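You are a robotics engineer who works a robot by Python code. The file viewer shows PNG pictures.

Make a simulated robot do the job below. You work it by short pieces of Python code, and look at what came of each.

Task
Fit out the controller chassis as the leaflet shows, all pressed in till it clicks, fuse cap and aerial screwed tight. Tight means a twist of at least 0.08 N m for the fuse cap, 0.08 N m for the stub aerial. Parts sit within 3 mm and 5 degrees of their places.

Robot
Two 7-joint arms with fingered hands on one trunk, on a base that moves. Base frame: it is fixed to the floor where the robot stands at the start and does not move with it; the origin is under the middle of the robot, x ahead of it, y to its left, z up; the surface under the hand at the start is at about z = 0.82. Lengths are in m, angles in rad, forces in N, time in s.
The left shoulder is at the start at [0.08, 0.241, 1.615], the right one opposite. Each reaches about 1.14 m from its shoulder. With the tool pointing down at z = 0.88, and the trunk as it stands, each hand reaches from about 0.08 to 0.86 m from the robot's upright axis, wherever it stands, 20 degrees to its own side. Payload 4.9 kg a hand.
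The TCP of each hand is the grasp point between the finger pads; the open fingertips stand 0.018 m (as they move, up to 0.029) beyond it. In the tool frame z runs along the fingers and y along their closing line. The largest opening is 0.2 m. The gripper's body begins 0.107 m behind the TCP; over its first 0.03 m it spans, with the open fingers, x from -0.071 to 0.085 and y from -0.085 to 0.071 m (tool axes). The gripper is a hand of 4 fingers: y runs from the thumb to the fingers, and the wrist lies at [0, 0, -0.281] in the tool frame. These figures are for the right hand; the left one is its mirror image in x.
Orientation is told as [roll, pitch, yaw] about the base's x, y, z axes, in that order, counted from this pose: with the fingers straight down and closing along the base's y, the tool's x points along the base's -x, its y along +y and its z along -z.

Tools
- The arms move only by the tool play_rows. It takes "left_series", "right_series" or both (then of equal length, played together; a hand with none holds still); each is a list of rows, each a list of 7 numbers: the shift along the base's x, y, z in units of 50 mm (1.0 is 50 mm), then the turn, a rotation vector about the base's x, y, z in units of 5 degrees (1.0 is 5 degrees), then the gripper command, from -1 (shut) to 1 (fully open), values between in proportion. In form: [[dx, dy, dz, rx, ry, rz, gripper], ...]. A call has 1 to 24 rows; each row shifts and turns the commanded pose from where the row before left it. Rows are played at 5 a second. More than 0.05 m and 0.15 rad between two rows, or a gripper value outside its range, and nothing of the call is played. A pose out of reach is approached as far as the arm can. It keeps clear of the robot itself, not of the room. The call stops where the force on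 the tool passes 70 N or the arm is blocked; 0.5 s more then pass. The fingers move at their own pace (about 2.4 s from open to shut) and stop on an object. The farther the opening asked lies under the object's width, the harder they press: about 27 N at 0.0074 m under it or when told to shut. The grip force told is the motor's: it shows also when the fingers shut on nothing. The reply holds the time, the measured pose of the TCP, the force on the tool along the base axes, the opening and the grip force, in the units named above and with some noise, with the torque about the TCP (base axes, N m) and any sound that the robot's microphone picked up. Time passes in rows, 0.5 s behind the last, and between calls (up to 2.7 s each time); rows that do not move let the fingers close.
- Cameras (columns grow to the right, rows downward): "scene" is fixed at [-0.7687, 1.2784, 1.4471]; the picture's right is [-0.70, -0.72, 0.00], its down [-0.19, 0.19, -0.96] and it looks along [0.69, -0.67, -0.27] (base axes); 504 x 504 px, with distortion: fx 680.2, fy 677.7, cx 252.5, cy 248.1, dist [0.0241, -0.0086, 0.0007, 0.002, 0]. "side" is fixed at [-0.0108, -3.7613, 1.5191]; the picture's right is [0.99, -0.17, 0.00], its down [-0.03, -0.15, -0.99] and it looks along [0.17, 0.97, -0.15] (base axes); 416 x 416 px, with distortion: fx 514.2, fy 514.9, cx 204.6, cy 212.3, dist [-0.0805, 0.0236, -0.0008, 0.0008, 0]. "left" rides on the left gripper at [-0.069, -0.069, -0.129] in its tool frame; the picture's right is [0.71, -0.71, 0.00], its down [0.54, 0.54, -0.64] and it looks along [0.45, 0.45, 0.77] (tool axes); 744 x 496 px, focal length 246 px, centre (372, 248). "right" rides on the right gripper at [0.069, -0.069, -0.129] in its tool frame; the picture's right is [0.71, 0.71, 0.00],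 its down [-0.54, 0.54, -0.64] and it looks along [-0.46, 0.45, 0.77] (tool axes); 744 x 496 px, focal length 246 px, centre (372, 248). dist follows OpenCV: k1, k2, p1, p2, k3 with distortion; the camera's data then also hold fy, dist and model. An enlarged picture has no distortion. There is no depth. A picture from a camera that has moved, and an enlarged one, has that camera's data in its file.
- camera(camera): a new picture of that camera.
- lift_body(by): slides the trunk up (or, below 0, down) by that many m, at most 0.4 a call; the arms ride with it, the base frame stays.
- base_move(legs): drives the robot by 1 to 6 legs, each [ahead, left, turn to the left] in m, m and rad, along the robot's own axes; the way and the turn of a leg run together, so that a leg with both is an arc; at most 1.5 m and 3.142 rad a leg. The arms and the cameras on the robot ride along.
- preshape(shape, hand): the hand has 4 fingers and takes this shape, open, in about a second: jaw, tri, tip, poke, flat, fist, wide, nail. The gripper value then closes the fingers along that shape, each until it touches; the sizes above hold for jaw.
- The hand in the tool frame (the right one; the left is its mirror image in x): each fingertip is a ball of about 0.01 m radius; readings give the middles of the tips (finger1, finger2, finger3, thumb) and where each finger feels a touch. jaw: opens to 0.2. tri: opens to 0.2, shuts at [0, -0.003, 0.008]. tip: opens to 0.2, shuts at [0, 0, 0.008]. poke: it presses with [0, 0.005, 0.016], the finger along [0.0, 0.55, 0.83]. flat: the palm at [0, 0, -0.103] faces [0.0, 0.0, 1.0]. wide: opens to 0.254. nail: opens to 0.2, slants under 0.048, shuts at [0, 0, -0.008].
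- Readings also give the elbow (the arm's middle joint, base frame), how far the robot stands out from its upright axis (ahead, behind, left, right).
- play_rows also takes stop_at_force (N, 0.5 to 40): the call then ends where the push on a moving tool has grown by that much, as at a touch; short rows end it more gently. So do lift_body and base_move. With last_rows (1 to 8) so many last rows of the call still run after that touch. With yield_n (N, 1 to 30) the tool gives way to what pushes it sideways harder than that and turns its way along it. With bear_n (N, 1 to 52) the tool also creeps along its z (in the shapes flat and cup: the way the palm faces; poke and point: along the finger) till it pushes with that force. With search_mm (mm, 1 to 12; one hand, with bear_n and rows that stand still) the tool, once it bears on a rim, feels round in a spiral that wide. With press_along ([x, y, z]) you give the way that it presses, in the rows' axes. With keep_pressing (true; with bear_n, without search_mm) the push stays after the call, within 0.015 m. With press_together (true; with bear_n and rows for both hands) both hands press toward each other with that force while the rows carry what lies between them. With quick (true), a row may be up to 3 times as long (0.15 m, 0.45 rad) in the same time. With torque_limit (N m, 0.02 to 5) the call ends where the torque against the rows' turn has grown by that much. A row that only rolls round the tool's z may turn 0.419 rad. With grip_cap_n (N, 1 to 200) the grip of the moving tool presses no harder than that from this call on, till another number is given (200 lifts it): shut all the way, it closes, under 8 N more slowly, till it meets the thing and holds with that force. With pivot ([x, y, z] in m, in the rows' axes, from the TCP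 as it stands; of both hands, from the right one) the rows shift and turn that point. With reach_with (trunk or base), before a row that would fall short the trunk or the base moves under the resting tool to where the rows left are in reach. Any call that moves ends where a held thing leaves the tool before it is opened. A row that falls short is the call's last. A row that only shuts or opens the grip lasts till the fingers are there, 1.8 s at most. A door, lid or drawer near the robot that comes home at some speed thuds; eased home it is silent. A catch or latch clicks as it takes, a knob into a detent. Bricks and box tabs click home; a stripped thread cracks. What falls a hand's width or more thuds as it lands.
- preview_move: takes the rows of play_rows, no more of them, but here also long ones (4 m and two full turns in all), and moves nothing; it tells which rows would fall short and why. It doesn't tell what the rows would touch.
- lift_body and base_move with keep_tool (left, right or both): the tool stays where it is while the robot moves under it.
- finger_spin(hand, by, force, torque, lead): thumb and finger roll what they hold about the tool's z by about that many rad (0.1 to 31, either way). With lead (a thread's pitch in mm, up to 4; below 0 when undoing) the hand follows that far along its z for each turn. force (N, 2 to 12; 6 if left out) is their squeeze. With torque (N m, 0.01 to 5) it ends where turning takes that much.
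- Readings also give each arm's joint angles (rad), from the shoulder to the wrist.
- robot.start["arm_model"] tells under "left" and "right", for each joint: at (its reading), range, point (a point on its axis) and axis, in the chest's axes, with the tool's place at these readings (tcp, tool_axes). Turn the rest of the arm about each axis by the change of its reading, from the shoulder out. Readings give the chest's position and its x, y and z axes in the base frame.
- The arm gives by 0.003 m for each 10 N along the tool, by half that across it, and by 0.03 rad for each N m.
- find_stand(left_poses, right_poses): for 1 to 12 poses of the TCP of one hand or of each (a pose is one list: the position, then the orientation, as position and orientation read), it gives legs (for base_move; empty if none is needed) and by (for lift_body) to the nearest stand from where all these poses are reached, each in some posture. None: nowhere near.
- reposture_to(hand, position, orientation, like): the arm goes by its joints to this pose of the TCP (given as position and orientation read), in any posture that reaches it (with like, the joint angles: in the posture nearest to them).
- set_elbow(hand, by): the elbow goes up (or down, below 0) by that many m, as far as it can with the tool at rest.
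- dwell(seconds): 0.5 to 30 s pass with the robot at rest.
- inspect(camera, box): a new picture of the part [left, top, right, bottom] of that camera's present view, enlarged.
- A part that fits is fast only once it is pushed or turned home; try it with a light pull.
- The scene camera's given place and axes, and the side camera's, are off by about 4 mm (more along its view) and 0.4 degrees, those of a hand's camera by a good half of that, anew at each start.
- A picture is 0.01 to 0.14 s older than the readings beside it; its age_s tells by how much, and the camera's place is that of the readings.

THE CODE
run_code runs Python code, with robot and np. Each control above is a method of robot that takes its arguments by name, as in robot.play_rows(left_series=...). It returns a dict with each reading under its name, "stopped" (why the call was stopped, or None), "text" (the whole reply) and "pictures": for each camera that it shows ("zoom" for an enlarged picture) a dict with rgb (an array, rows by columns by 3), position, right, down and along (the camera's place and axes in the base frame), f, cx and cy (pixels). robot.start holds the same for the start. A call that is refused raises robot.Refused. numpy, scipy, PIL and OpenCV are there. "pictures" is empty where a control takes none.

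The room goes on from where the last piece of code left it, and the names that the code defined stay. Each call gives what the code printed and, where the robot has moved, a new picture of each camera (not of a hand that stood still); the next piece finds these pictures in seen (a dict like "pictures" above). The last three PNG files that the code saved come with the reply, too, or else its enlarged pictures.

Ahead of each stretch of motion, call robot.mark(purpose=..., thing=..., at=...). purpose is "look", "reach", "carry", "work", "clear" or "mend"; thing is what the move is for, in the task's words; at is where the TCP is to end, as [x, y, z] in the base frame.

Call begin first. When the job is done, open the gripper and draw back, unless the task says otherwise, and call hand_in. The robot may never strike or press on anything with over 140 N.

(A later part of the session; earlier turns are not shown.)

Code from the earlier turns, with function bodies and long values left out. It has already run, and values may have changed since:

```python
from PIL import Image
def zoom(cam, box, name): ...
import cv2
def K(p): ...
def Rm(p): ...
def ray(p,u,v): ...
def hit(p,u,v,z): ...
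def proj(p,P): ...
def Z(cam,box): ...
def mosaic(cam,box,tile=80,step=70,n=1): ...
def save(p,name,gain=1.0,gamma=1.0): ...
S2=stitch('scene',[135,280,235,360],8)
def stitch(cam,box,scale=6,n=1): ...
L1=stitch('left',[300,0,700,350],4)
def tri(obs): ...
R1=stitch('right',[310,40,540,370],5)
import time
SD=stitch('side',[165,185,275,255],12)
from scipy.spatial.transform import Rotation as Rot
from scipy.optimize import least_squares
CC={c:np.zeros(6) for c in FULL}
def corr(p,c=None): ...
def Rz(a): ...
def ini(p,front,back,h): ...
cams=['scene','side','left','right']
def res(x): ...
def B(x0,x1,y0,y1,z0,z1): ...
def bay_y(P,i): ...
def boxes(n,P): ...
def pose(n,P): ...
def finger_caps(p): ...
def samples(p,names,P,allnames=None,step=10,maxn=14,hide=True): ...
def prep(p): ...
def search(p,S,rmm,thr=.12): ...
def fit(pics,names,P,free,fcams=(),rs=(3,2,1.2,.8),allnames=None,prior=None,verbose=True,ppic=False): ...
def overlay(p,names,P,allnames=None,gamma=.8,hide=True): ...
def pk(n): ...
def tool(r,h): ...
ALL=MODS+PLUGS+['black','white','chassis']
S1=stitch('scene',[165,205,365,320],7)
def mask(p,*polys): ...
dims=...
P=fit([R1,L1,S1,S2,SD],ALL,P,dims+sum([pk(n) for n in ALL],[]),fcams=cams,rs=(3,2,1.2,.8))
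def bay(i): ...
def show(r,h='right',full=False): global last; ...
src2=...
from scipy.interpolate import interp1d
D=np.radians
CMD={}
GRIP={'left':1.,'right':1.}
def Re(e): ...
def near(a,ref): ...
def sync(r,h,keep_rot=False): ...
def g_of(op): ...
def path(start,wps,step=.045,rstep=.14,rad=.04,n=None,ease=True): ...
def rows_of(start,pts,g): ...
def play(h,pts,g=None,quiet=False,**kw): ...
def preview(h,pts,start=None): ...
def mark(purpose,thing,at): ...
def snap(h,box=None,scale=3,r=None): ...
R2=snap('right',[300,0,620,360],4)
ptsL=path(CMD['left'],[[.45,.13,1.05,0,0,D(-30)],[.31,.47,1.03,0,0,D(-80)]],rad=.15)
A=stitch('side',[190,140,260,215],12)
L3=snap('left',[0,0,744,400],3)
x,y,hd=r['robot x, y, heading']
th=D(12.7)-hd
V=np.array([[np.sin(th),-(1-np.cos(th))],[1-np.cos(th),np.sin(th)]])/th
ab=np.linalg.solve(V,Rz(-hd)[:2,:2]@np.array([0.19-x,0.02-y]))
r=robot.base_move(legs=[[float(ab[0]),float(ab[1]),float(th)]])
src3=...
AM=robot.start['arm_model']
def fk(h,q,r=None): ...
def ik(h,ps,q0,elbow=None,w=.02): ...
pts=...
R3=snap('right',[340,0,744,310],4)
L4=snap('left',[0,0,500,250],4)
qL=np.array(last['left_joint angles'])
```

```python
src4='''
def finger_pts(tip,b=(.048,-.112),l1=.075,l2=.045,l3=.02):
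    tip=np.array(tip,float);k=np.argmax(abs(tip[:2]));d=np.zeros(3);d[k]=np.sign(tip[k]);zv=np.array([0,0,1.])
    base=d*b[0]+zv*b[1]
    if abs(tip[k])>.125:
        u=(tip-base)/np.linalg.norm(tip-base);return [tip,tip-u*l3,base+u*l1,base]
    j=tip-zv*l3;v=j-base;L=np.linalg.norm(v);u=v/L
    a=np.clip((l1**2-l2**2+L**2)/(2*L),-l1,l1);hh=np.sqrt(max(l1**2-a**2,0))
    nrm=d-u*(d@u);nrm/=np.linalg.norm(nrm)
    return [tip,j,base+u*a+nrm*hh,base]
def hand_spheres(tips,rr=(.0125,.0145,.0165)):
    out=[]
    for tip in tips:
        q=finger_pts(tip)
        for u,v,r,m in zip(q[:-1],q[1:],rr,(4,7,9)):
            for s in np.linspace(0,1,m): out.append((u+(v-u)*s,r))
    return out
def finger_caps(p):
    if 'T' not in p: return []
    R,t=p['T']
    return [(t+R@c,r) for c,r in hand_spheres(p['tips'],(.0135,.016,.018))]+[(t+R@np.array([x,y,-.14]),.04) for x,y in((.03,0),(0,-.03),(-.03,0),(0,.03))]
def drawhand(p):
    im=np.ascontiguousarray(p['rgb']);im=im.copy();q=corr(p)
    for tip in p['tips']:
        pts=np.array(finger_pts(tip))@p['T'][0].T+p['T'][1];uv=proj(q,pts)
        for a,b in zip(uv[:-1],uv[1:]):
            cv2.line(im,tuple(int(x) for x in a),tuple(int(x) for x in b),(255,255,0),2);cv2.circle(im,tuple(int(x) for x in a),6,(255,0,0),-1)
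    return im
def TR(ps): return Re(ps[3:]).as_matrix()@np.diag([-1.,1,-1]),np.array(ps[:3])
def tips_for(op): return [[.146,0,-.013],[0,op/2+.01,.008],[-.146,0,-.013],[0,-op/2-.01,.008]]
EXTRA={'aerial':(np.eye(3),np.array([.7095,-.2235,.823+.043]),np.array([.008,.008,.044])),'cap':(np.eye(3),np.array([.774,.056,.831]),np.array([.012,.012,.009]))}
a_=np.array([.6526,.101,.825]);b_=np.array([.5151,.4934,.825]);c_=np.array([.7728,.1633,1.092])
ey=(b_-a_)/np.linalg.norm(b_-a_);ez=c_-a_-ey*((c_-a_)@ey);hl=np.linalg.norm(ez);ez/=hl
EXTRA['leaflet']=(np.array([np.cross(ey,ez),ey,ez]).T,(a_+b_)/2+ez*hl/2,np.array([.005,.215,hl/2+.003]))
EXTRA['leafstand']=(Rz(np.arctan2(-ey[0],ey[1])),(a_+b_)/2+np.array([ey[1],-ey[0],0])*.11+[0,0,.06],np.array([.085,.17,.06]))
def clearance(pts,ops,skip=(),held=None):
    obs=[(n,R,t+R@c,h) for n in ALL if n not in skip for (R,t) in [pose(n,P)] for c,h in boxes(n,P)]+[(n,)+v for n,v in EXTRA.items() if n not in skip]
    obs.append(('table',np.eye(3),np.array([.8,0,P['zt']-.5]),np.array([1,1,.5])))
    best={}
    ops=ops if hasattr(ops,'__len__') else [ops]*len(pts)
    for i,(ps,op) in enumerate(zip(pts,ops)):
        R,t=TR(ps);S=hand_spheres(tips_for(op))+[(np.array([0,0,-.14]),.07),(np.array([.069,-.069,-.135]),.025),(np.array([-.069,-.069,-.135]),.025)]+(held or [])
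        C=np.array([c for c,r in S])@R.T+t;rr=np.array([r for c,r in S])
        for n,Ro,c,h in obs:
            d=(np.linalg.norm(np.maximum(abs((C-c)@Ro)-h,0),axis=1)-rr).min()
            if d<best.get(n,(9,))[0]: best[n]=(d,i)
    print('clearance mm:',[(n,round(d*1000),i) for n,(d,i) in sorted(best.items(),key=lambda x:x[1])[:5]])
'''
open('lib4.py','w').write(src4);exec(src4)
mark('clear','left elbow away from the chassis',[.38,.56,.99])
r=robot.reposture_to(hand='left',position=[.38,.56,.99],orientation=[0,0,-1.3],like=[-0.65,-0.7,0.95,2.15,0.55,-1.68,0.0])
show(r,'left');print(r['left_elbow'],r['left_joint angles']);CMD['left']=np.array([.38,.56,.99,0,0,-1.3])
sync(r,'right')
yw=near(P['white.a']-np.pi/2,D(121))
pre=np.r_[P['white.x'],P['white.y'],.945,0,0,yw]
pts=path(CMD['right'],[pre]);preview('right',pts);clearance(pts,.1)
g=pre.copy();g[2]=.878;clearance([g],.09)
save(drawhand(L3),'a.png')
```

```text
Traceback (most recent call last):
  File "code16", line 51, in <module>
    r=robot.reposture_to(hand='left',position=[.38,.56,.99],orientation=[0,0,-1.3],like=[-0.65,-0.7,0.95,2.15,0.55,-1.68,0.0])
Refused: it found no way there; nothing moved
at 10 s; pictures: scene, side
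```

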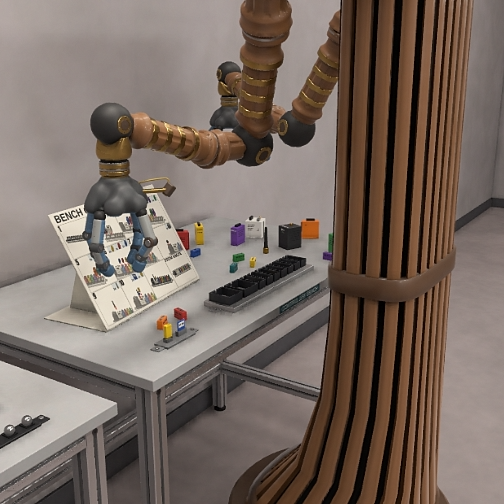

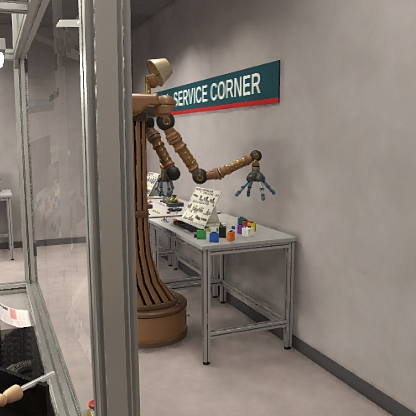

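```python
res_=[]
for tgt in ([.38,.58,1.0],[.38,.64,1.0],[.40,.68,1.0],[.38,.64,1.03],[.36,.70,1.03]):
  for el in ([.1,.45,1.2],[.15,.4,1.2],[.2,.4,1.2]):
    ps=np.r_[tgt,0,0,-1.2]
    q,e=ik('left',ps,np.array([-.5,-.4,1.2,2.1,.3,-1.85,-.3]),np.array(el))
    tr=np.array([fk('left',qL+(q-qL)*s)[1] for s in np.linspace(0,1,11)])
    line=np.linspace(tr[0],tr[-1],50)
    dev=max(np.linalg.norm(line-x,axis=1).min() for x in tr)
    print(tgt,q.round(2),round(e,4),'elbow',fk('left',q)[2][3].round(2),'dev',round(dev,3),'maxx',tr[:,0].max().round(2))
```

```text
[0.38, 0.58, 1.0] [-0.59 -0.57  1.02  2.14  0.49 -1.79 -0.08] 0.0001 elbow [0.02 0.38 1.23] dev 0.196 maxx 0.48
[0.38, 0.58, 1.0] [-0.35 -0.41  0.93  2.14  0.34 -1.87 -0.28] 0.0001 elbow [0.07 0.32 1.19] dev 0.184 maxx 0.46
[0.38, 0.58, 1.0] [-0.15 -0.32  0.81  2.14  0.24 -1.91 -0.41] 0.0001 elbow [0.1  0.29 1.18] dev 0.186 maxx 0.44
[0.38, 0.64, 1.0] [-0.69 -0.5   1.23  2.02  0.49 -1.81 -0.22] 0.0 elbow [0.05 0.4  1.22] dev 0.135 maxx 0.46
[0.38, 0.64, 1.0] [-0.53 -0.33  1.22  2.02  0.33 -1.89 -0.41] 0.0 elbow [0.1  0.35 1.19] dev 0.117 maxx 0.45
[0.38, 0.64, 1.0] [-0.37 -0.22  1.14  2.02  0.21 -1.93 -0.54] 0.0001 elbow [0.14 0.32 1.18] dev 0.113 maxx 0.44
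[0.4, 0.68, 1.0] [-0.87 -0.47  1.43  1.92  0.48 -1.82 -0.26] 0.0 elbow [0.08 0.42 1.21] dev 0.088 maxx 0.46
[0.4, 0.68, 1.0] [-0.83 -0.31  1.52  1.92  0.32 -1.89 -0.43] 0.0 elbow [0.13 0.38 1.19] dev 0.066 maxx 0.45
[0.4, 0.68, 1.0] [-0.83 -0.2   1.6   1.92  0.21 -1.92 -0.55] 0.0 elbow [0.17 0.35 1.18] dev 0.051 maxx 0.43
[0.38, 0.64, 1.03] [-0.71 -0.49  1.29  2.08  0.5  -1.89 -0.22] 0.0 elbow [0.06 0.4  1.22] dev 0.114 maxx 0.46
[0.38, 0.64, 1.03] [-0.58 -0.32  1.29  2.08  0.33 -1.97 -0.41] 0.0 elbow [0.11 0.35 1.19] dev 0.095 maxx 0.44
[0.38, 0.64, 1.03] [-0.52 -0.26  1.27  2.08  0.27 -1.99 -0.47] 0.0 elbow [0.13 0.34 1.18] dev 0.091 maxx 0.44
[0.36, 0.7, 1.03] [-0.82 -0.45  1.52  1.96  0.48 -1.9  -0.38] 0.0 elbow [0.08 0.41 1.21] dev 0.077 maxx 0.43
[0.36, 0.7, 1.03] [-0.82 -0.29  1.65  1.96  0.31 -1.97 -0.55] 0.0 elbow [0.13 0.38 1.19] dev 0.053 maxx 0.41
[0.36, 0.7, 1.03] [-0.85 -0.22  1.72  1.96  0.24 -1.99 -0.63] 0.0 elbow [0.15 0.36 1.18] dev 0.043 maxx 0.41
at 10 s; pictures: none, as the robot has not moved
```

```python
mark('clear','left elbow away from the chassis',[.38,.64,1.0])
r=robot.reposture_to(hand='left',position=[.38,.64,1.0],orientation=[0,0,-1.2],like=[-0.69,-0.5,1.23,2.02,0.49,-1.81,-0.22])
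show(r,'left');print(r['left_elbow'],r['left_joint angles']);CMD['left']=np.array([.38,.64,1.0,0,0,-1.2])
sync(r,'right')
yw=near(P['white.a']-np.pi/2,D(121))
pre=np.r_[P['white.x'],P['white.y'],.945,0,0,yw]
pts=path(CMD['right'],[pre]);preview('right',pts);clearance(pts,.1)
g=pre.copy();g[2]=.878;clearance([g],.09)
save(drawhand(L3),'a.png')
```

```text
t 15.1 stop: None | pos [0.3798 0.6405 1.0003] ori [ -0.06   0.17 -68.7 ] F [-0.3, 0.4, 0.4] T [0.03, -0.01, -0.01] open 0.0606 grip 0.0
[0.0506, 0.3894, 1.216] [-0.653, -0.503, 1.211, 2.04, 0.48, -1.817, -0.23]
15 rows: every row is in reach
right fingertips at the last pose, as now bent (base frame): [[0.95, -0.47, 0.958], [0.782, -0.4, 0.938], [0.801, -0.218, 0.959], [0.97, -0.288, 0.937]]
clearance mm: [('white', 48, 14), ('purple', 66, 14), ('aerial', 85, 14), ('table', 102, 14), ('black', 102, 14)]
clearance mm: [('white', 10, 0), ('purple', 18, 0), ('table', 35, 0), ('aerial', 72, 0), ('orange', 72, 0)]
at 15 s; pictures: scene, left, side
```

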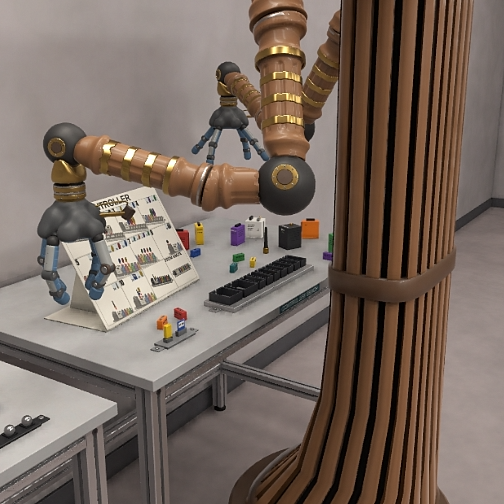

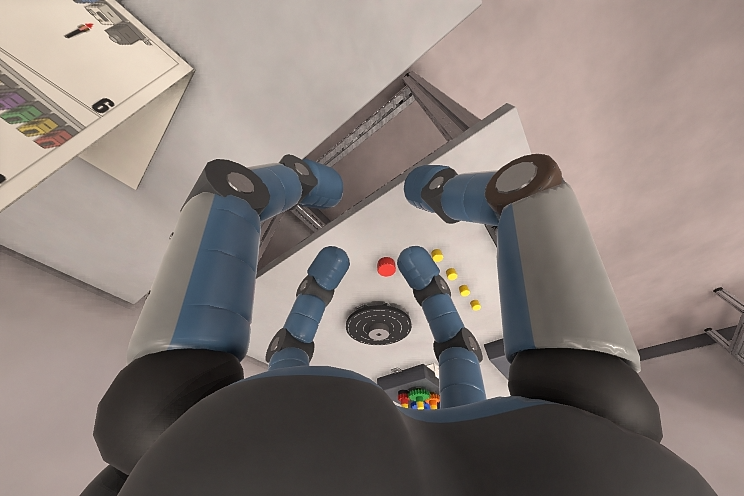

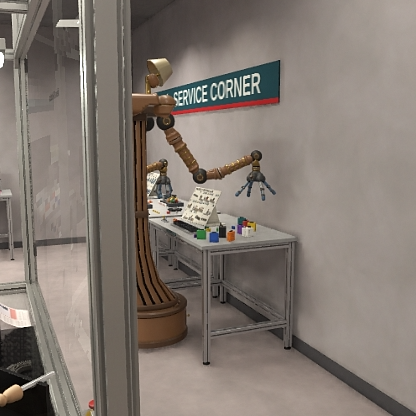

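```python
pre[2]=.925
pts=path(CMD['right'],[pre]);clearance(pts,.1)
mark('reach','white CPU module',[pre[0],pre[1],.88])
r=play('right',pts,g=list(np.linspace(.9,g_of(.09),len(pts))))
R4=snap('right',[0,0,744,400],3)
save(overlay(R4,ALL,P),'a.png')
print(r['right_fingertips'],r['right_elbow'])
```

```text
clearance mm: [('white', 34, 14), ('purple', 49, 14), ('aerial', 76, 14), ('table', 82, 14), ('orange', 95, 14)]
t 20.0 stop: None | pos [ 0.8762 -0.3422  0.9264] ori [  0.23   0.11 120.78] F [0.4, -0.7, 0.2] T [0.01, 0.02, 0.01] open 0.0897 grip 0.0
   extra {"right joints allow a turn about the tool's z of": [6.283, 0.0]}
   TEXT ["right joints allow a turn about the tool's z of: [6.283, 0.0]"]
   err mm [-0.6  0.2  1.4] deg [-0.22  0.14 -0.04] j [1.18, 1.239, -2.152, 1.44, 1.258, -0.983, -3.004]
[[0.1463, 0.0003, -0.0133], [0.0002, 0.0547, 0.0074], [-0.1461, 0.0002, -0.0129], [0.0005, -0.0551, 0.008]] [0.5884, -0.5213, 1.4502]
at 20 s; pictures: scene, right, side
```

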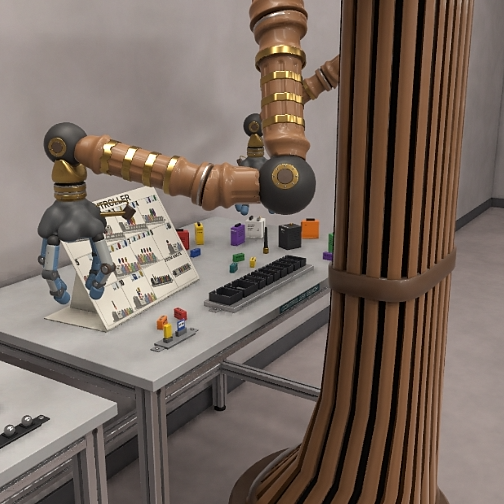

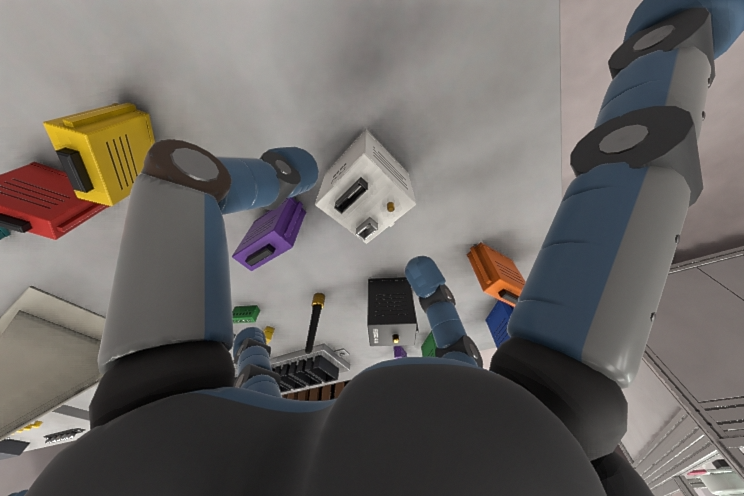

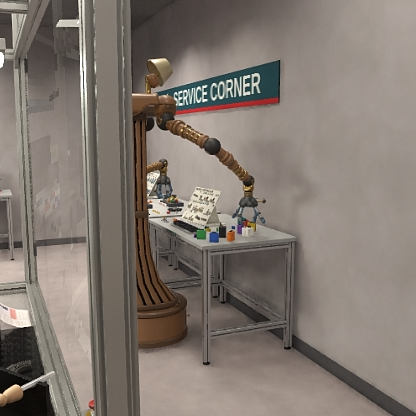

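```python
def save(p,name,gain=1.0,gamma=1.0,mx=1600):
    a=p['rgb'] if isinstance(p,dict) else p
    a=np.clip(255*(a/255.)**gamma*gain,0,255).astype(np.uint8)
    s=mx/max(a.shape[:2])
    if s<1: a=cv2.resize(a,None,fx=s,fy=s,interpolation=cv2.INTER_AREA)
    Image.fromarray(a).save(name)
for p in (R2,R3,R4,L3,L4):
    R,t=p['T'];print(p['cam'],R.T@(p['position']-t),Rm(p)@R[:,0],Rm(p)@R[:,2])
Pold=dict(P)
PICS=[R1,R2,R3,R4,L1,L3,L4,S1,S2,SD]
P=fit(PICS,ALL,P,dims+sum([pk(n) for n in ALL],[]),fcams=cams,rs=(2.5,1.5,.8))
print({k:float(round(P[k]*1000,1)) for k in dims})
for n in ALL: print(n,round(P[n+'.x'],4),round(P[n+'.y'],4),round(np.degrees(P[n+'.a']),1))
print(CC)
save(overlay(R4,ALL,P),'a.png',mx=2000)
```

```text
right [ 0.0671 -0.0699 -0.1311] [ 0.7057 -0.5436 -0.4543] [-0.001  -0.6419  0.7667]
right [ 0.0697 -0.0718 -0.1305] [ 0.7063 -0.5431 -0.4542] [-0.0005 -0.6419  0.7668]
right [ 0.071  -0.0698 -0.1293] [ 0.7087 -0.5393 -0.4548] [ 0.0019 -0.6432  0.7657]
left [-0.0689 -0.0696 -0.1307] [0.7081 0.5402 0.4545] [-0.0005 -0.6435  0.7654]
left [-0.0694 -0.0679 -0.1304] [0.7076 0.5415 0.4539] [ 0.0019 -0.6438  0.7652]
0 right blue:153/0.9 red:122/0.5 yellow:118/0.5 green:168/0.8 purple:159/0.8 orange:163/0.9 teal:87/0.6 pblue:25/1.4 pyellow:39/1.7 pgreen:33/0.7 ppurple:33/2.4 pteal:4/1.2 black:192/0.6 white:186/0.8 chassis:8/2.2
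1 right blue:133/2.1 red:87/0.6 yellow:92/1.0 green:152/2.1 purple:113/1.1 orange:144/1.4 teal:35/0.9 pblue:13/0.7 pgreen:13/0.5 ppurple:52/0.9 black:156/0.9 white:147/1.3
2 right red:128/0.4 yellow:134/0.7 purple:119/0.9 teal:51/0.4 pblue:31/0.5 pred:44/0.5 porange:30/1.2 black:6/1.4 white:175/0.5 chassis:262/0.5
3 right red:142/0.6 yellow:226/0.6 green:7/0.3 purple:51/0.4 orange:24/0.4 teal:4/0.7 ppurple:16/1.4 black:79/0.6 white:223/0.4 chassis:35/1.5
4 left pred:27/0.4 pyellow:41/0.5 porange:21/0.9 pteal:54/0.2 chassis:580/0.3
5 left pred:12/1.7 porange:20/0.8 chassis:13/0.3
6 left porange:37/1.3
7 scene blue:71/0.3 red:81/0.9 yellow:85/0.4 green:123/0.4 purple:100/0.3 orange:112/0.7 pblue:31/0.9 pred:32/0.6 pyellow:27/0.4 pgreen:35/0.7 ppurple:39/1.0 porange:3/0.3 pteal:30/0.8 black:118/0.4 white:162/0.7 chassis:557/0.4
8 scene pred:47/0.6 porange:44/0.4
9 side blue:114/0.7 red:42/0.6 yellow:73/0.7 green:105/0.8 purple:53/0.4 orange:76/0.6 teal:35/0.7 pblue:21/0.5 pyellow:26/0.5 pgreen:15/0.7 pteal:16/0.6 black:113/0.8 white:138/0.6
{'zt': 828.1, 'L': 57.2, 'mW': 23.0, 'mH': 60.6, 'blackW': 49.4, 'blackH': 72.3, 'whiteW': 57.4, 'whiteH': 60.4, 'rd': 3.8, 'rw': 5.0, 'rt': 4.0, 'hx': 0.0, 'hL': 29.6, 'hW': 7.4, 'hH': 7.3, 'sdx': -15.0, 'sdy': 0.1, 'sdL': 7.2, 'sdW': 29.0, 'sdH': 10.7, 'usx': 15.3, 'usy': -13.6, 'usL': 7.3, 'usW': 16.1, 'usH': 8.2, 'pL': 35.6, 'pW': 13.7, 'pH': 21.2, 'cx0': -51.3, 'cx1': 43.6, 'cy0': -380.3, 'cy1': 36.6, 'cH': 13.9, 'bH': 35.7, 'bw': 7.6, 'by1': -69.6, 'by2': -125.7, 'pitch': 37.8}
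blue 0.6092 -0.4854 -19.0
red 0.9357 -0.0512 -132.3
yellow 0.9538 -0.1501 -33.4
green 0.5446 -0.375 154.8
purple 0.8508 -0.234 -70.9
orange 0.7296 -0.4639 44.3
teal 0.9363 0.0819 -27.2
pblue 0.8418 -0.0417 101.1
pred 0.4621 0.3205 174.9
pyellow 0.6401 -0.0992 128.3
pgreen 0.7075 -0.1031 81.3
ppurple 0.5199 -0.3118 -170.5
porange 0.4512 0.3836 124.1
pteal 0.6424 -0.0225 119.0
black 0.6991 -0.3273 -100.8
white 0.8762 -0.3405 -148.8
chassis 0.452 0.1805 12.9
{'scene': array([ 0.0053, -0.0133,  0.0037, -0.0128, -0.0014,  0.0014]), 'side': array([ 0.0028, -0.0005,  0.0046,  0.0021, -0.0025,  0.005 ]), 'left': array([-0.0007, -0.0038, -0.0027, -0.0108,  0.0029,  0.0114]), 'right': array([ 0.0026,  0.0033, -0.0036, -0.0015,  0.0009, -0.0023])}
at 20 s; pictures: a.png
```

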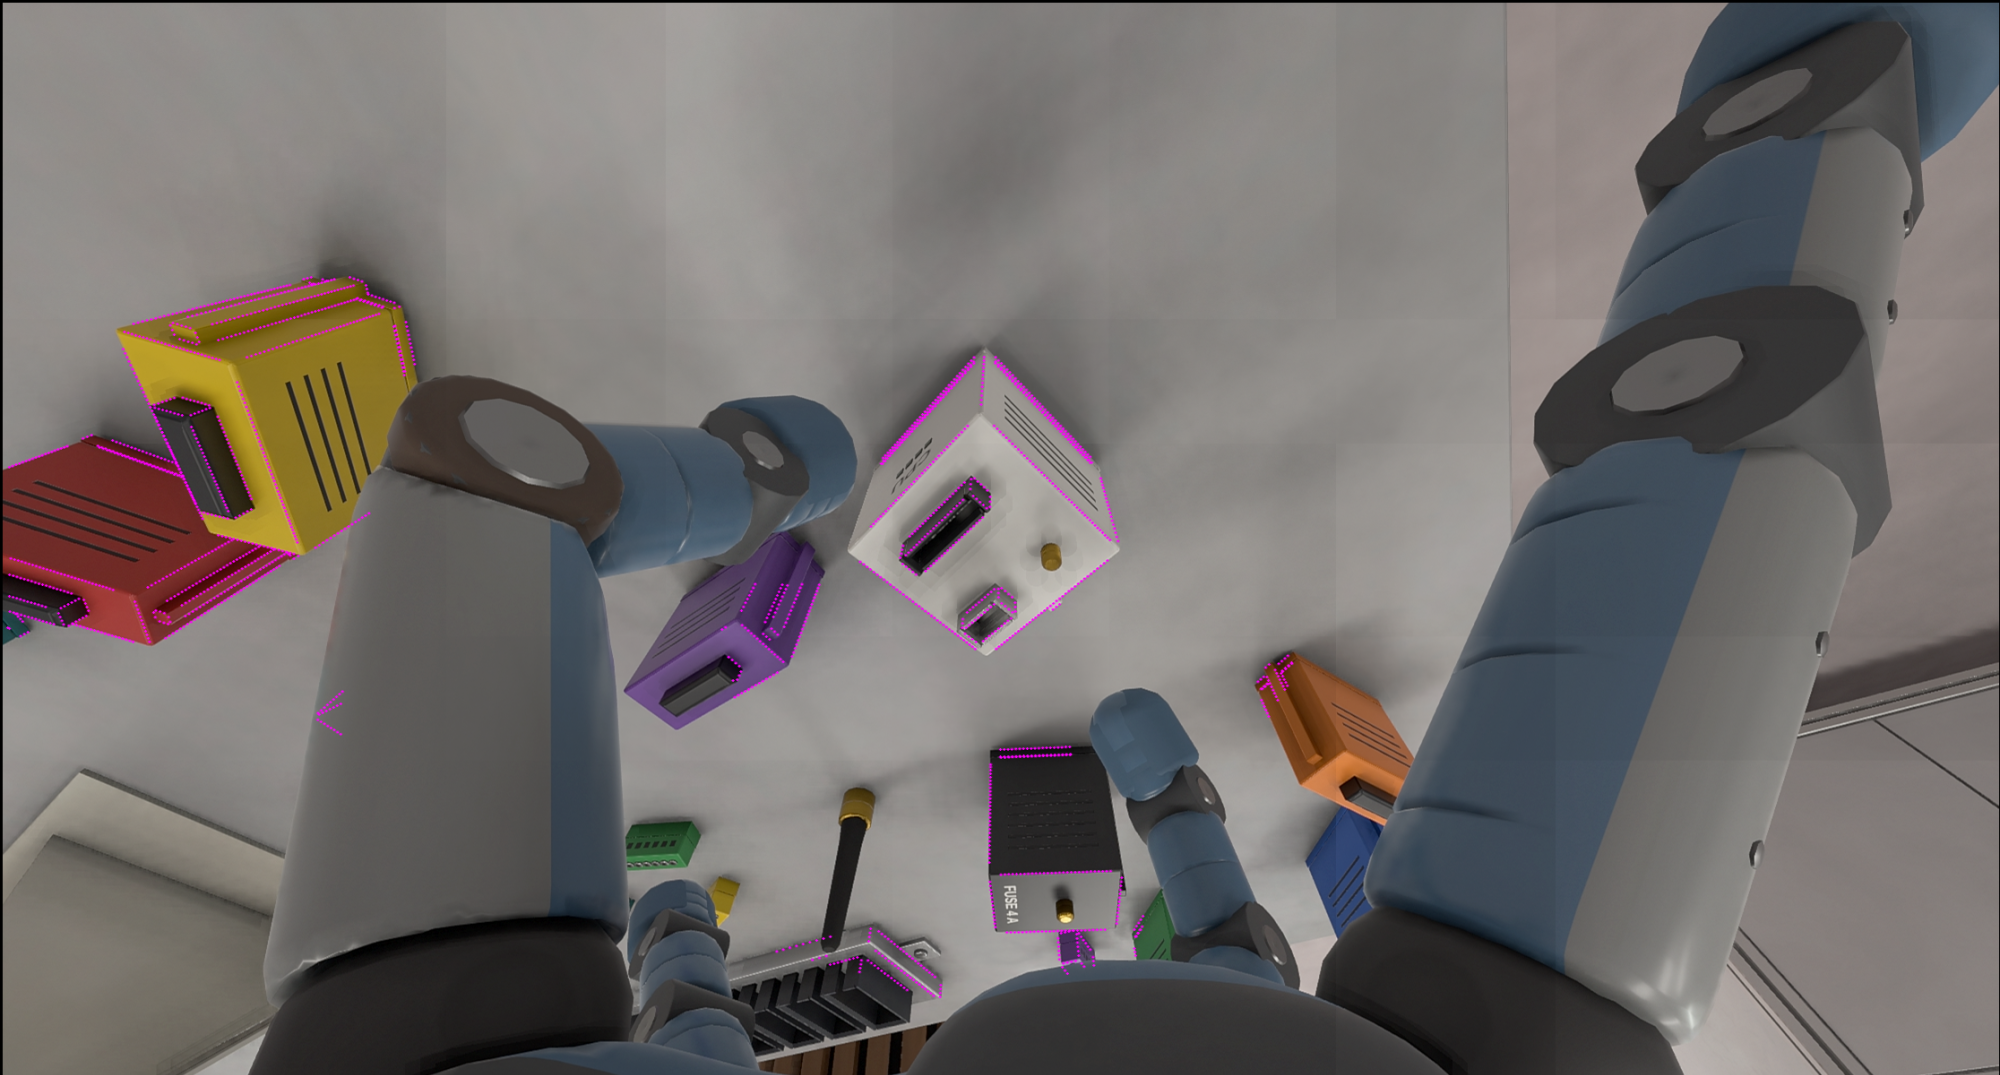

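```python
src5='''
def corr(p,c=None,d=None):
    c=CC[p['cam']] if c is None else c
    d=p.get('d',np.zeros(6)) if d is None else d
    c=c+d
    q={k:p[k] for k in('f','cx','cy','fy','dist') if k in p}
    if 'R0' not in p:
        u,_,vt=np.linalg.svd(Rm(p));p['R0']=u@vt
    R=p['R0'];R2=Rot.from_rotvec(c[3:]).as_matrix().T@R
    q['position']=np.array(p['position'])+R.T@c[:3]
    q['right'],q['down'],q['along']=R2
    return q
def fit(pics,names,P,free,fcams=(),rs=(3,2,1.2,.8),allnames=None,prior=None,verbose=True,ppic=False,sd=(.0006,.0012),pw=4):
    P=dict(P);P0=dict(P);prior=prior or {}
    pp=[p for p in pics if ppic and p['cam'] in('left','right')]
    for rmm in rs:
        M=[]
        for p in pics:
            Pp=dict(P,**p.get('P',{}))
            m=search(p,samples(p,[n for n in names if n in p.get('only',names)],Pp,allnames),rmm);G={}
            for e in m: G.setdefault(e[0],[]).append(e)
            M.append({n:[np.array([e[j] for e in v]) for j in range(1,6)] for n,v in G.items()})
        def unpack(x):
            Q=dict(P);Q.update(zip(free,x));k=len(free);cc=dict(CC);ds={}
            for c in fcams: cc[c]=x[k:k+6];k+=6
            for p in pp: ds[id(p)]=x[k:k+6];k+=6
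            return Q,cc,ds
        fs=max(1,rmm*1.2)
        def res(x,det=False):
            Q,cc,ds=unpack(x);out=[];geo={};dd={}
            for n in names:
                b=boxes(n,Q);geo[n]=pose(n,Q)+(np.array([c for c,h in b]),np.array([h for c,h in b]))
            for i,(p,G) in enumerate(zip(pics,M)):
                q=corr(p,cc[p['cam']],ds.get(id(p)))
                for n,(bi,uu,nn,uv,w) in G.items():
                    R,t,c,h=geo[n];X=t+(c[bi]+h[bi]*uu)@R.T
                    e=((proj(q,X)-uv)*nn).sum(1);dd[i,n]=e;e=e*w
                    out.append(np.sign(e)*fs*np.sqrt(np.log1p((e/fs)**2))*p.get('w',1))
            if det: return dd
            out.append(np.array([(Q[f]-P0[f])/prior.get(f,.2 if f[-2:] in('.a','.r','.p') else .005) for f in free]))
            for c in fcams: out.append(cc[c]/((1 if c in('scene','side') else .55)*np.array([.004,.004,.005,.006,.006,.006]))*pw)
            for p in pp: out.append(ds[id(p)]/np.repeat(sd,3)*pw)
            return np.concatenate(out)
        x0=np.concatenate([[P[f] for f in free]]+[CC[c] for c in fcams]+[p.get('d',np.zeros(6)) for p in pp])
        s=least_squares(res,x0,x_scale=.001,max_nfev=10)
        P,cc,ds=unpack(s.x);CC.update({c:np.array(v) for c,v in cc.items()})
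        for p in pp: p['d']=np.array(ds[id(p)])
    if verbose:
        dd=res(s.x,True)
        for i in range(len(pics)):
            print(i,pics[i]['cam'],(pics[i].get('d',np.zeros(0))*1000).round(1),' '.join('%s:%d/%.1f'%(n,len(e),np.median(abs(e))) for (j,n),e in dd.items() if j==i))
    return P
'''
open('lib5.py','w').write(src5);exec(src5)
R3['only']=['red','yellow','purple','teal','pblue','pred','porange','white','chassis']
t0=time.time()
P=fit(PICS,ALL,P,dims+sum([pk(n) for n in ALL],[]),fcams=cams,rs=(1.5,1,.7),ppic=True)
print(time.time()-t0)
print({k:float(round(P[k]*1000,1)) for k in dims})
for n in ALL: print(n,round(P[n+'.x'],4),round(P[n+'.y'],4),round(np.degrees(P[n+'.a']),1))
print(CC)
save(drawhand(R4),'a.png')
```

```text
0 right [ 0.3  0.5  0.  -0.1  0.5  0.9] blue:153/0.7 red:122/0.5 yellow:117/0.5 green:168/0.5 purple:159/0.6 orange:162/0.6 teal:83/0.5 pblue:25/0.6 pyellow:39/0.4 pgreen:33/0.3 ppurple:37/0.7 pteal:4/0.8 black:192/0.5 white:186/0.5 chassis:8/0.8
1 right [-0.3 -0.3  0.1  0.7  0.1 -0.9] blue:169/0.7 red:89/0.5 yellow:91/0.7 green:178/0.4 purple:121/0.5 orange:144/0.5 teal:62/0.5 pblue:14/0.5 pgreen:18/0.3 ppurple:58/0.6 black:168/0.4 white:157/0.6
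2 right [-0.1 -0.1  0.   0.  -0.4 -0.8] red:128/0.4 yellow:134/0.8 purple:118/0.6 teal:73/0.3 pblue:30/0.5 pred:45/0.4 porange:30/0.9 white:175/0.7 chassis:203/0.3
3 right [ 0.3 -0.  -0.2 -0.7 -0.2  0.7] red:143/0.4 yellow:222/0.6 green:8/0.7 purple:54/0.5 orange:48/0.7 teal:5/0.6 ppurple:18/0.7 black:81/0.4 white:223/0.4 chassis:74/0.7
4 left [-0.3  0.2 -0.  -0.4 -0.6  0.1] pred:27/0.3 pyellow:40/0.6 porange:21/0.4 pteal:54/0.4 chassis:582/0.2
5 left [ 0.1 -0.3 -0.   0.4  0.1  0.3] pred:14/1.0 porange:15/1.5 chassis:7/5.7
6 left [ 0.3 -0.   0.1 -0.   0.3  0.3] porange:33/0.7
7 scene [] blue:72/0.4 red:81/0.9 yellow:86/0.5 green:122/0.4 purple:100/0.3 orange:111/0.6 pblue:31/0.5 pred:32/0.4 pyellow:27/0.4 pgreen:35/0.7 ppurple:39/0.6 porange:3/0.3 pteal:30/0.3 black:118/0.4 white:159/0.6 chassis:554/0.3
8 scene [] pred:46/0.5 porange:42/0.5
9 side [] blue:113/0.7 red:39/0.4 yellow:71/0.8 green:106/0.9 purple:51/0.5 orange:75/0.7 teal:35/0.7 pblue:21/0.5 pyellow:26/0.8 pgreen:15/0.6 pteal:16/0.7 black:117/0.8 white:139/0.4
84.04315781593323
{'zt': 823.8, 'L': 57.1, 'mW': 23.2, 'mH': 60.4, 'blackW': 49.4, 'blackH': 72.3, 'whiteW': 57.5, 'whiteH': 60.2, 'rd': 3.8, 'rw': 5.0, 'rt': 4.0, 'hx': -0.0, 'hL': 29.5, 'hW': 7.7, 'hH': 7.3, 'sdx': -15.0, 'sdy': 0.0, 'sdL': 7.2, 'sdW': 29.0, 'sdH': 10.6, 'usx': 15.3, 'usy': -13.4, 'usL': 7.2, 'usW': 16.0, 'usH': 8.6, 'pL': 35.6, 'pW': 13.8, 'pH': 20.8, 'cx0': -50.8, 'cx1': 43.6, 'cy0': -380.2, 'cy1': 36.2, 'cH': 13.5, 'bH': 35.3, 'bw': 7.4, 'by1': -69.4, 'by2': -125.3, 'pitch': 37.8}
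blue 0.609 -0.4847 -18.9
red 0.9364 -0.0517 -132.4
yellow 0.9544 -0.1505 -33.5
green 0.5445 -0.3739 154.6
purple 0.8511 -0.2342 -71.0
orange 0.7295 -0.4638 44.5
teal 0.9373 0.0812 -27.7
pblue 0.8425 -0.0421 100.6
pred 0.4636 0.3207 174.6
pyellow 0.6406 -0.0986 128.6
pgreen 0.708 -0.1033 81.0
ppurple 0.5201 -0.3119 -169.4
porange 0.4527 0.3837 124.1
pteal 0.6428 -0.0216 119.1
black 0.6992 -0.3268 -100.9
white 0.8762 -0.3407 -148.9
chassis 0.4531 0.1811 12.8
{'scene': array([ 0.0012, -0.007 ,  0.0072, -0.0118,  0.0003,  0.0025]), 'side': array([-0.0014,  0.0002,  0.0011,  0.0012, -0.0014,  0.0056]), 'left': array([ 0.0008, -0.0021,  0.0012, -0.0008, -0.0008,  0.005 ]), 'right': array([ 0.0026,  0.0006, -0.0002, -0.0007,  0.    ,  0.0001])}
at 20 s; pictures: a.png
```

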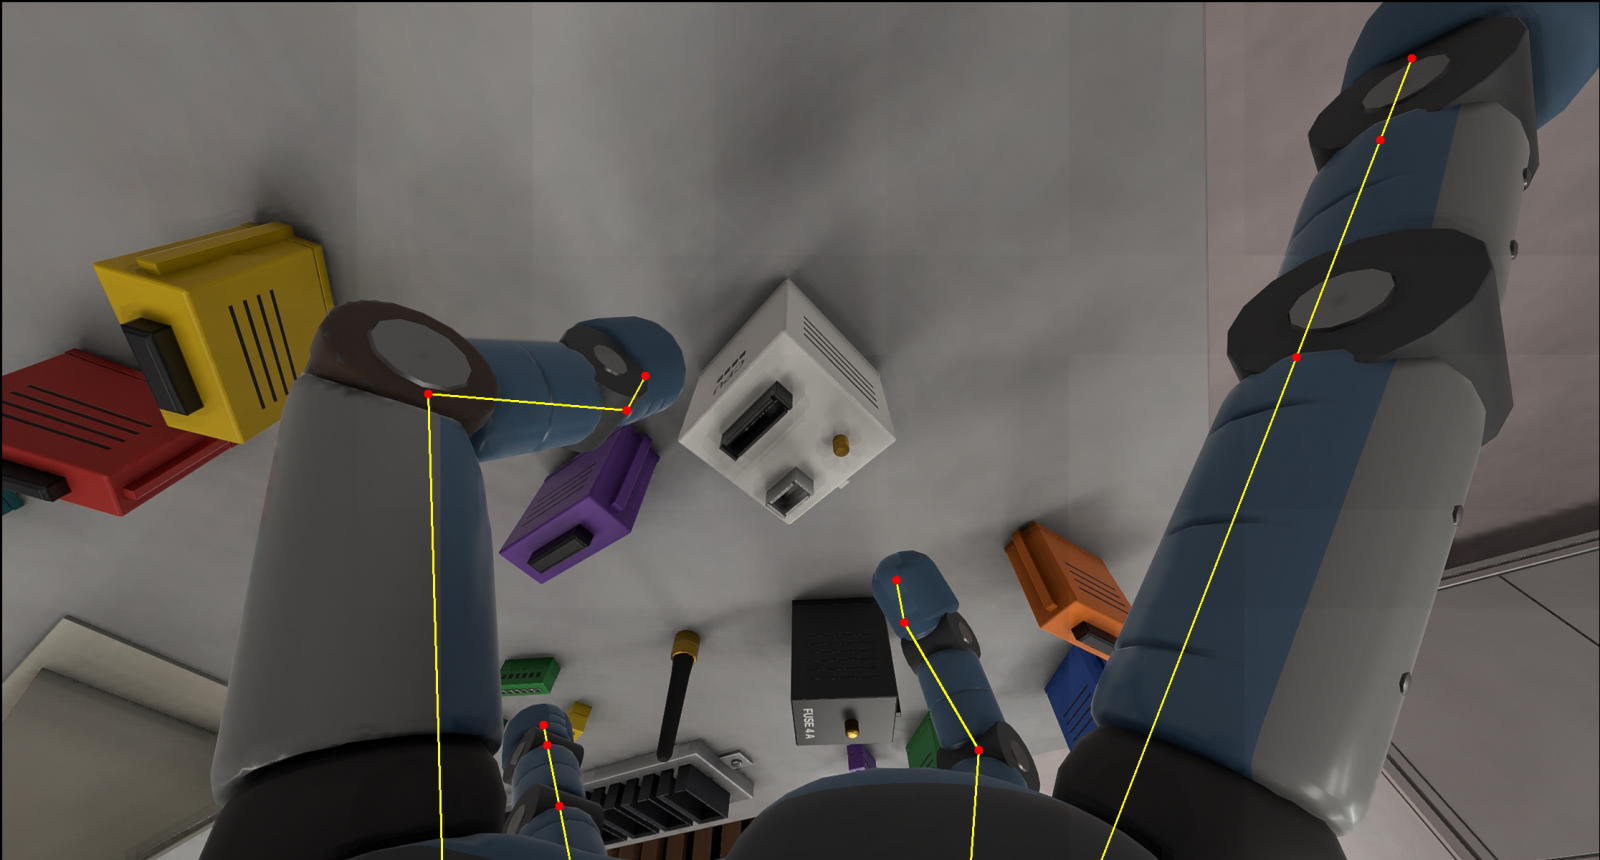

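```python
src6='''
def camT(h):
    s=1 if h=='right' else -1
    al=np.array([-s*np.sin(D(40))/2**.5,np.sin(D(40))/2**.5,np.cos(D(40))]);ri=np.array([1,s,0])/2**.5
    return np.array([ri,np.cross(al,ri),al]),np.array([s*.0693,-.0693,-.1294])
def toolpic(p):
    q=corr(p,np.zeros(6));Rc,tc=camT(p['cam']);R=Rm(q).T@Rc
    return R,q['position']-R@tc
def ps_of(R,t,ref=0):
    e=Rot.from_matrix(R@np.diag([-1.,1,-1])).as_euler('xyz');e[2]=near(e[2],ref);return np.r_[t,e]
def snap(h,box=None,scale=3,r=None):
    r=r or last
    p=stitch(h,box or [0,0,744,400],scale);p['cam']=h;p['Tr']=tool(r,h);p['T']=toolpic(p);p['tips']=r[h+'_fingertips'];p['t']=r['time_s'];p['cmd']=CMD[h].copy()
    return p
def track(p):
    e=ps_of(*toolpic(p),p['cmd'][5])-p['cmd'];print('tracking error by picture mm',(e[:3]*1000).round(1),'deg',np.degrees(e[3:]).round(2));return e
def grasp_pose(n,ref,depth,tilt=0,off=0):
    R,t=pose(n,P);H=2*boxes(n,P)[0][1][2]+boxes(n,P)[0][0][2]-boxes(n,P)[0][1][2]
    c=t+R@np.array([off,0,H-depth]);a=np.arctan2(R[1,0],R[0,0])+np.pi/2
    a=a+np.pi*np.round((ref-a)/np.pi)
    ps=np.r_[c,0,tilt,a];Rt,_=TR(ps);ps[:3]=c-Rt@np.array([0,0,.008]);return ps
'''
open('lib6.py','w').write(src6);exec(src6)
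R4['cmd']=CMD['right'].copy();e=track(R4)
G=grasp_pose('white',CMD['right'][5],.014,0,P['rd']/2);print(G)
tgt=G-e*np.array([1,1,1,0,0,0])
pts=path(CMD['right'],[tgt],n=4);clearance(pts,[.09,.085,.08,.078])
mark('reach','white CPU module',G)
r=play('right',list(pts)+[pts[-1]]*3,g=[g_of(.085),g_of(.08),g_of(.078),g_of(.076),g_of(.076),-1,-1])
print(r['text'])
R5=snap('right',[150,60,600,380],4)
save(overlay(R5,['white'],P,ALL),'a.png')
```

```text
tracking error by picture mm [ 0.6 -1.2  1.6] deg [ 0.21 -0.    0.05]
[ 0.8745 -0.3417  0.878   0.      0.      2.1127]
clearance mm: [('white', 5, 3), ('purple', 20, 3), ('table', 32, 3), ('aerial', 69, 3), ('orange', 72, 3)]
t 23.5 stop: None | pos [ 0.8727 -0.3424  0.8768] ori [  0.23   0.06 120.78] F [-0.3, 0.2, -0.5] T [0.01, 0.0, 0.01] open 0.0568 grip 26.8
   extra {'left_mean force': [0.1, -0.18, 0.08], 'right_mean force': [0.31, 0.04, 0.19], 'right_touch': [None, [0.0001, 0.0315, 0.0081], None, [-0.0004, -0.0297, 0.008]], "right joints allow a turn about the tool's z of": [6.283, 0.0]}
   TEXT ['left_mean force: [0.1, -0.18, 0.08]', 'right_mean force: [0.31, 0.04, 0.19]', 'right_touch: [-, [0.0001, 0.0315, 0.0081], -, [-0.0004, -0.0297, 0.008]]', "right joints allow a turn about the tool's z of: [6.283, 0.0]"]
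   err mm [-1.2 -1.9  0.3] deg [-0.17  0.17 -0.27] j [1.091, 1.237, -2.276, 1.333, 1.333, -0.836, -3.002]
time_s: 23.5
left_position: [0.381, 0.6391, 1.0001]
left_orientation: [-0.001, 0.005, -1.199]
left_contact_force: [-0.2, -0.4, 0.1]
left_mean force: [0.1, -0.18, 0.08]
left_torque: [-0.04, 0.03, -0.03]
left_opening: 0.0606
left_finger_force: 0.0
left_shape: jaw
left_fingertips: [[-0.0401, -0.0004, 0.0082], [-0.0004, 0.0401, 0.0082], [0.0397, 0.0001, 0.0081], [0.0001, -0.0397, 0.0078]]
left_joint angles: [-0.654, -0.501, 1.211, 2.04, 0.48, -1.817, -0.23]
left_elbow: [0.0506, 0.3894, 1.216]
right_position: [0.8727, -0.3424, 0.8768]
right_orientation: [0.004, 0.001, 2.108]
right_contact_force: [-0.3, 0.2, -0.5]
right_mean force: [0.31, 0.04, 0.19]
right_torque: [0.01, 0.0, 0.01]
right_opening: 0.0568
right_finger_force: 26.8
right_shape: tip
right_fingertips: [[0.1246, 0.0008, 0.003], [-0.0001, 0.0377, 0.008], [-0.1166, 0.0005, 0.0058], [0.0002, -0.0361, 0.0089]]
right_touch: [-, [0.0001, 0.0315, 0.0081], -, [-0.0004, -0.0297, 0.008]]
right_joint angles: [1.091, 1.237, -2.276, 1.333, 1.333, -0.836, -3.002]
right_elbow: [0.6094, -0.4992, 1.4427]
right joints allow a turn about the tool's z of: [6.283, 0.0]
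trunk travel left (down, up): [-0.633, 0.207]
robot x, y, heading: [0.1918, 0.0181, 0.221]
stands out: [0.702, 0.3, 0.656, 0.671]
chest position: [0.1969, 0.0177, 1.6151]
chest axes: [[0.9763, 0.2162, -0.0026], [-0.2162, 0.9763, 0.0006], [0.0027, -0.0001, 1.0]]
at 24 s; pictures: scene, right, side, a.png
```

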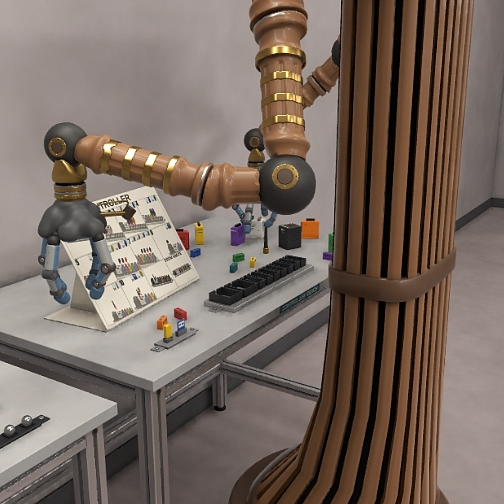

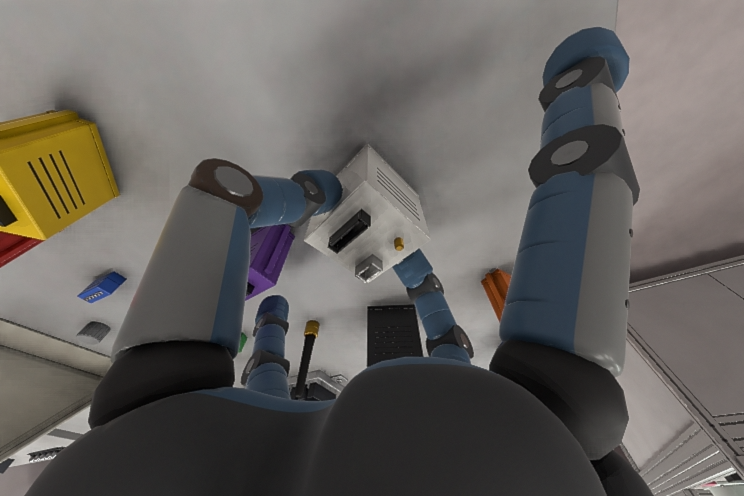

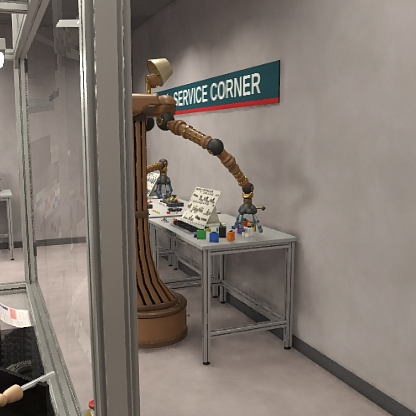

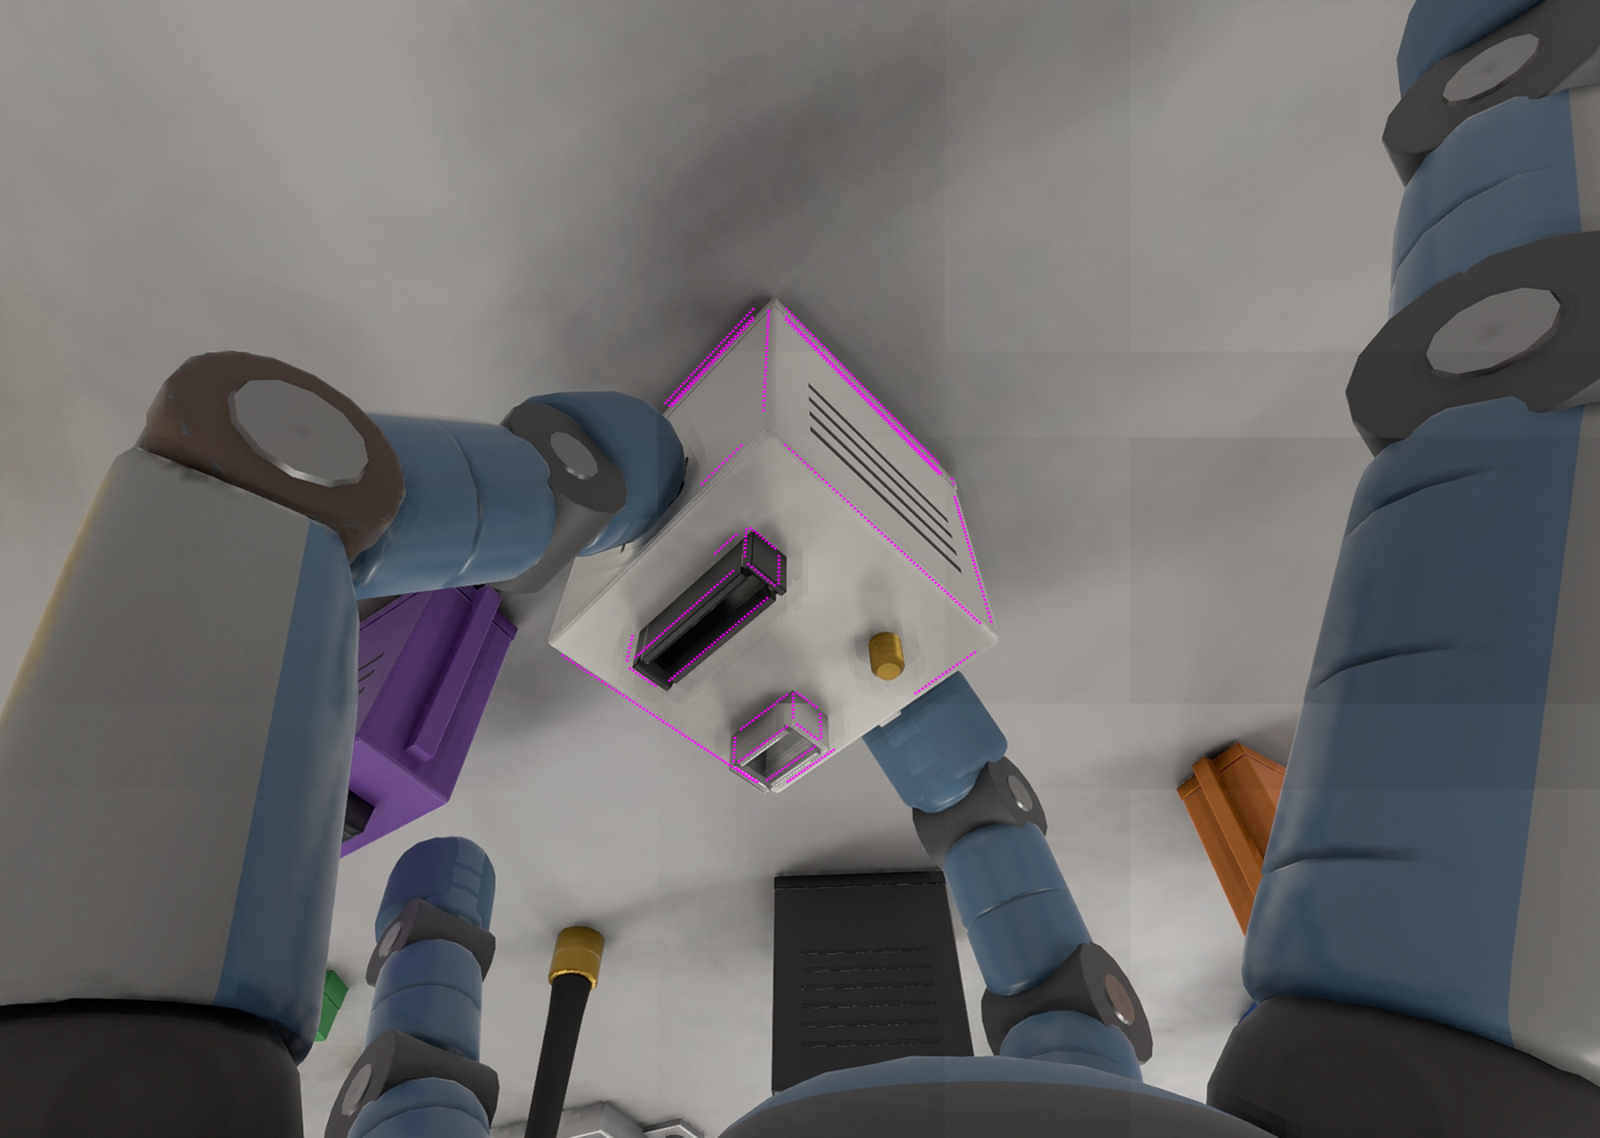

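```python
src7='''
def setpose(n,R,t,P):
    P.pop(n+'.on',None)
    e=Rot.from_matrix(R).as_euler('xyz');P[n+'.r'],P[n+'.p'],P[n+'.a']=e
    P[n+'.x'],P[n+'.y'],P[n+'.z']=t-[0,0,P['zt']]
def pk6(n): return [n+s for s in('.x','.y','.z','.r','.p','.a')]
def inhand(p,n,guess=None,rs=(2.5,1.5,.8,.5),prior=None):
    Rt,tt=toolpic(p)
    if guess is not None: setpose(n,Rt@guess[0],tt+Rt@guess[1],P)
    for s in('.z','.r','.p'): P.setdefault(n+s,0.)
    Q=fit([p],[n],P,pk6(n),rs=rs,allnames=ALL,prior=prior);P.update(Q)
    R,t=pose(n,P);H=(Rt.T@R,Rt.T@(t-tt))
    print('in hand: bottom centre mm',(H[1]*1000).round(1),'axes x',H[0][:,0].round(3),'z',H[0][:,2].round(3))
    return H
def target(H,R,t,ref):
    Rt=R@H[0].T;return ps_of(Rt,t-Rt@H[1],ref)
def bay(i,dz=0):
    R,t=pose('chassis',P);return R,t+R@np.array([0,bay_y(P,i),P['cH']+dz])
def heldS(H,n):
    c,h=boxes(n,P)[0];z0=0
    return [(H[1]+H[0]@np.array([sx*(h[0]-.003),sy*(h[1]-.003),z]),.003) for sx in(-1,-.5,0,.5,1) for sy in(-1,0,1) for z in(.003,c[2])]
def localise(p,names,rs=(2,1.2,.7)):
    fit([p],names,P,[],rs=rs,allnames=ALL,ppic=True,sd=(.001,.002),pw=2);p['T']=toolpic(p)
def tips_for(op): 
    return [[.146,0,-.013],[0,op/2+.01,.008],[-.146,0,-.013],[0,-op/2-.01,.008]]+([[.115,0,.006],[-.115,0,.006]] if SQ else [])
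'''
open('lib7.py','w').write(src7);exec(src7);SQ=True
localise(R5,['purple','black','orange'])
HW=inhand(R5,'white')
T=target(HW,*bay(1,.030),D(-77));print(T,np.degrees(T[3:]))
up=CMD['right'].copy();up[2]=.995
over=T.copy();over[2]=.995
up[5]-=D(15)
pts=path(CMD['right'],[up,over,T],rad=.05);print(len(pts));preview('right',pts)
clearance(pts,.057,skip=['white'],held=heldS(HW,'white'));print(pts[:6])
```

```text
0 right [ 1.1  0.6  0.2 -0.4  0.9 -0.6] purple:13/0.3 black:53/0.3
0 right [ 1.1  0.6  0.2 -0.4  0.9 -0.6] white:204/1.2
in hand: bottom centre mm [ 1.9 -3.1 52.3] axes x [-0.007  1.     0.025] z [-0.018  0.025 -1.   ]
[ 0.4704  0.1129  0.9196  0.0251 -0.0183 -1.3407] [  1.4379  -1.0498 -76.8143]
28
28 rows: every row is in reach
right fingertips at the last pose, as now bent (base frame): [[0.445, 0.175, 0.991], [0.542, 0.087, 0.989], [0.57, -0.033, 0.992], [0.479, 0.049, 0.987]]
clearance mm: [('chassis', 8, 27), ('purple', 10, 0), ('table', 23, 0), ('aerial', 33, 9), ('black', 67, 6)]
[[ 0.8739 -0.3405  0.9005  0.      0.      2.0596]
 [ 0.8739 -0.3405  0.9443  0.      0.      1.9628]
 [ 0.8674 -0.3332  0.9794  0.0004 -0.0003  1.8338]
 [ 0.8538 -0.3179  0.9924  0.0013 -0.0009  1.6975]
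 [ 0.8373 -0.2994  0.995   0.0023 -0.0017  1.5613]
 [ 0.82   -0.28    0.995   0.0033 -0.0024  1.4251]]
at 24 s; pictures: scene, side
```

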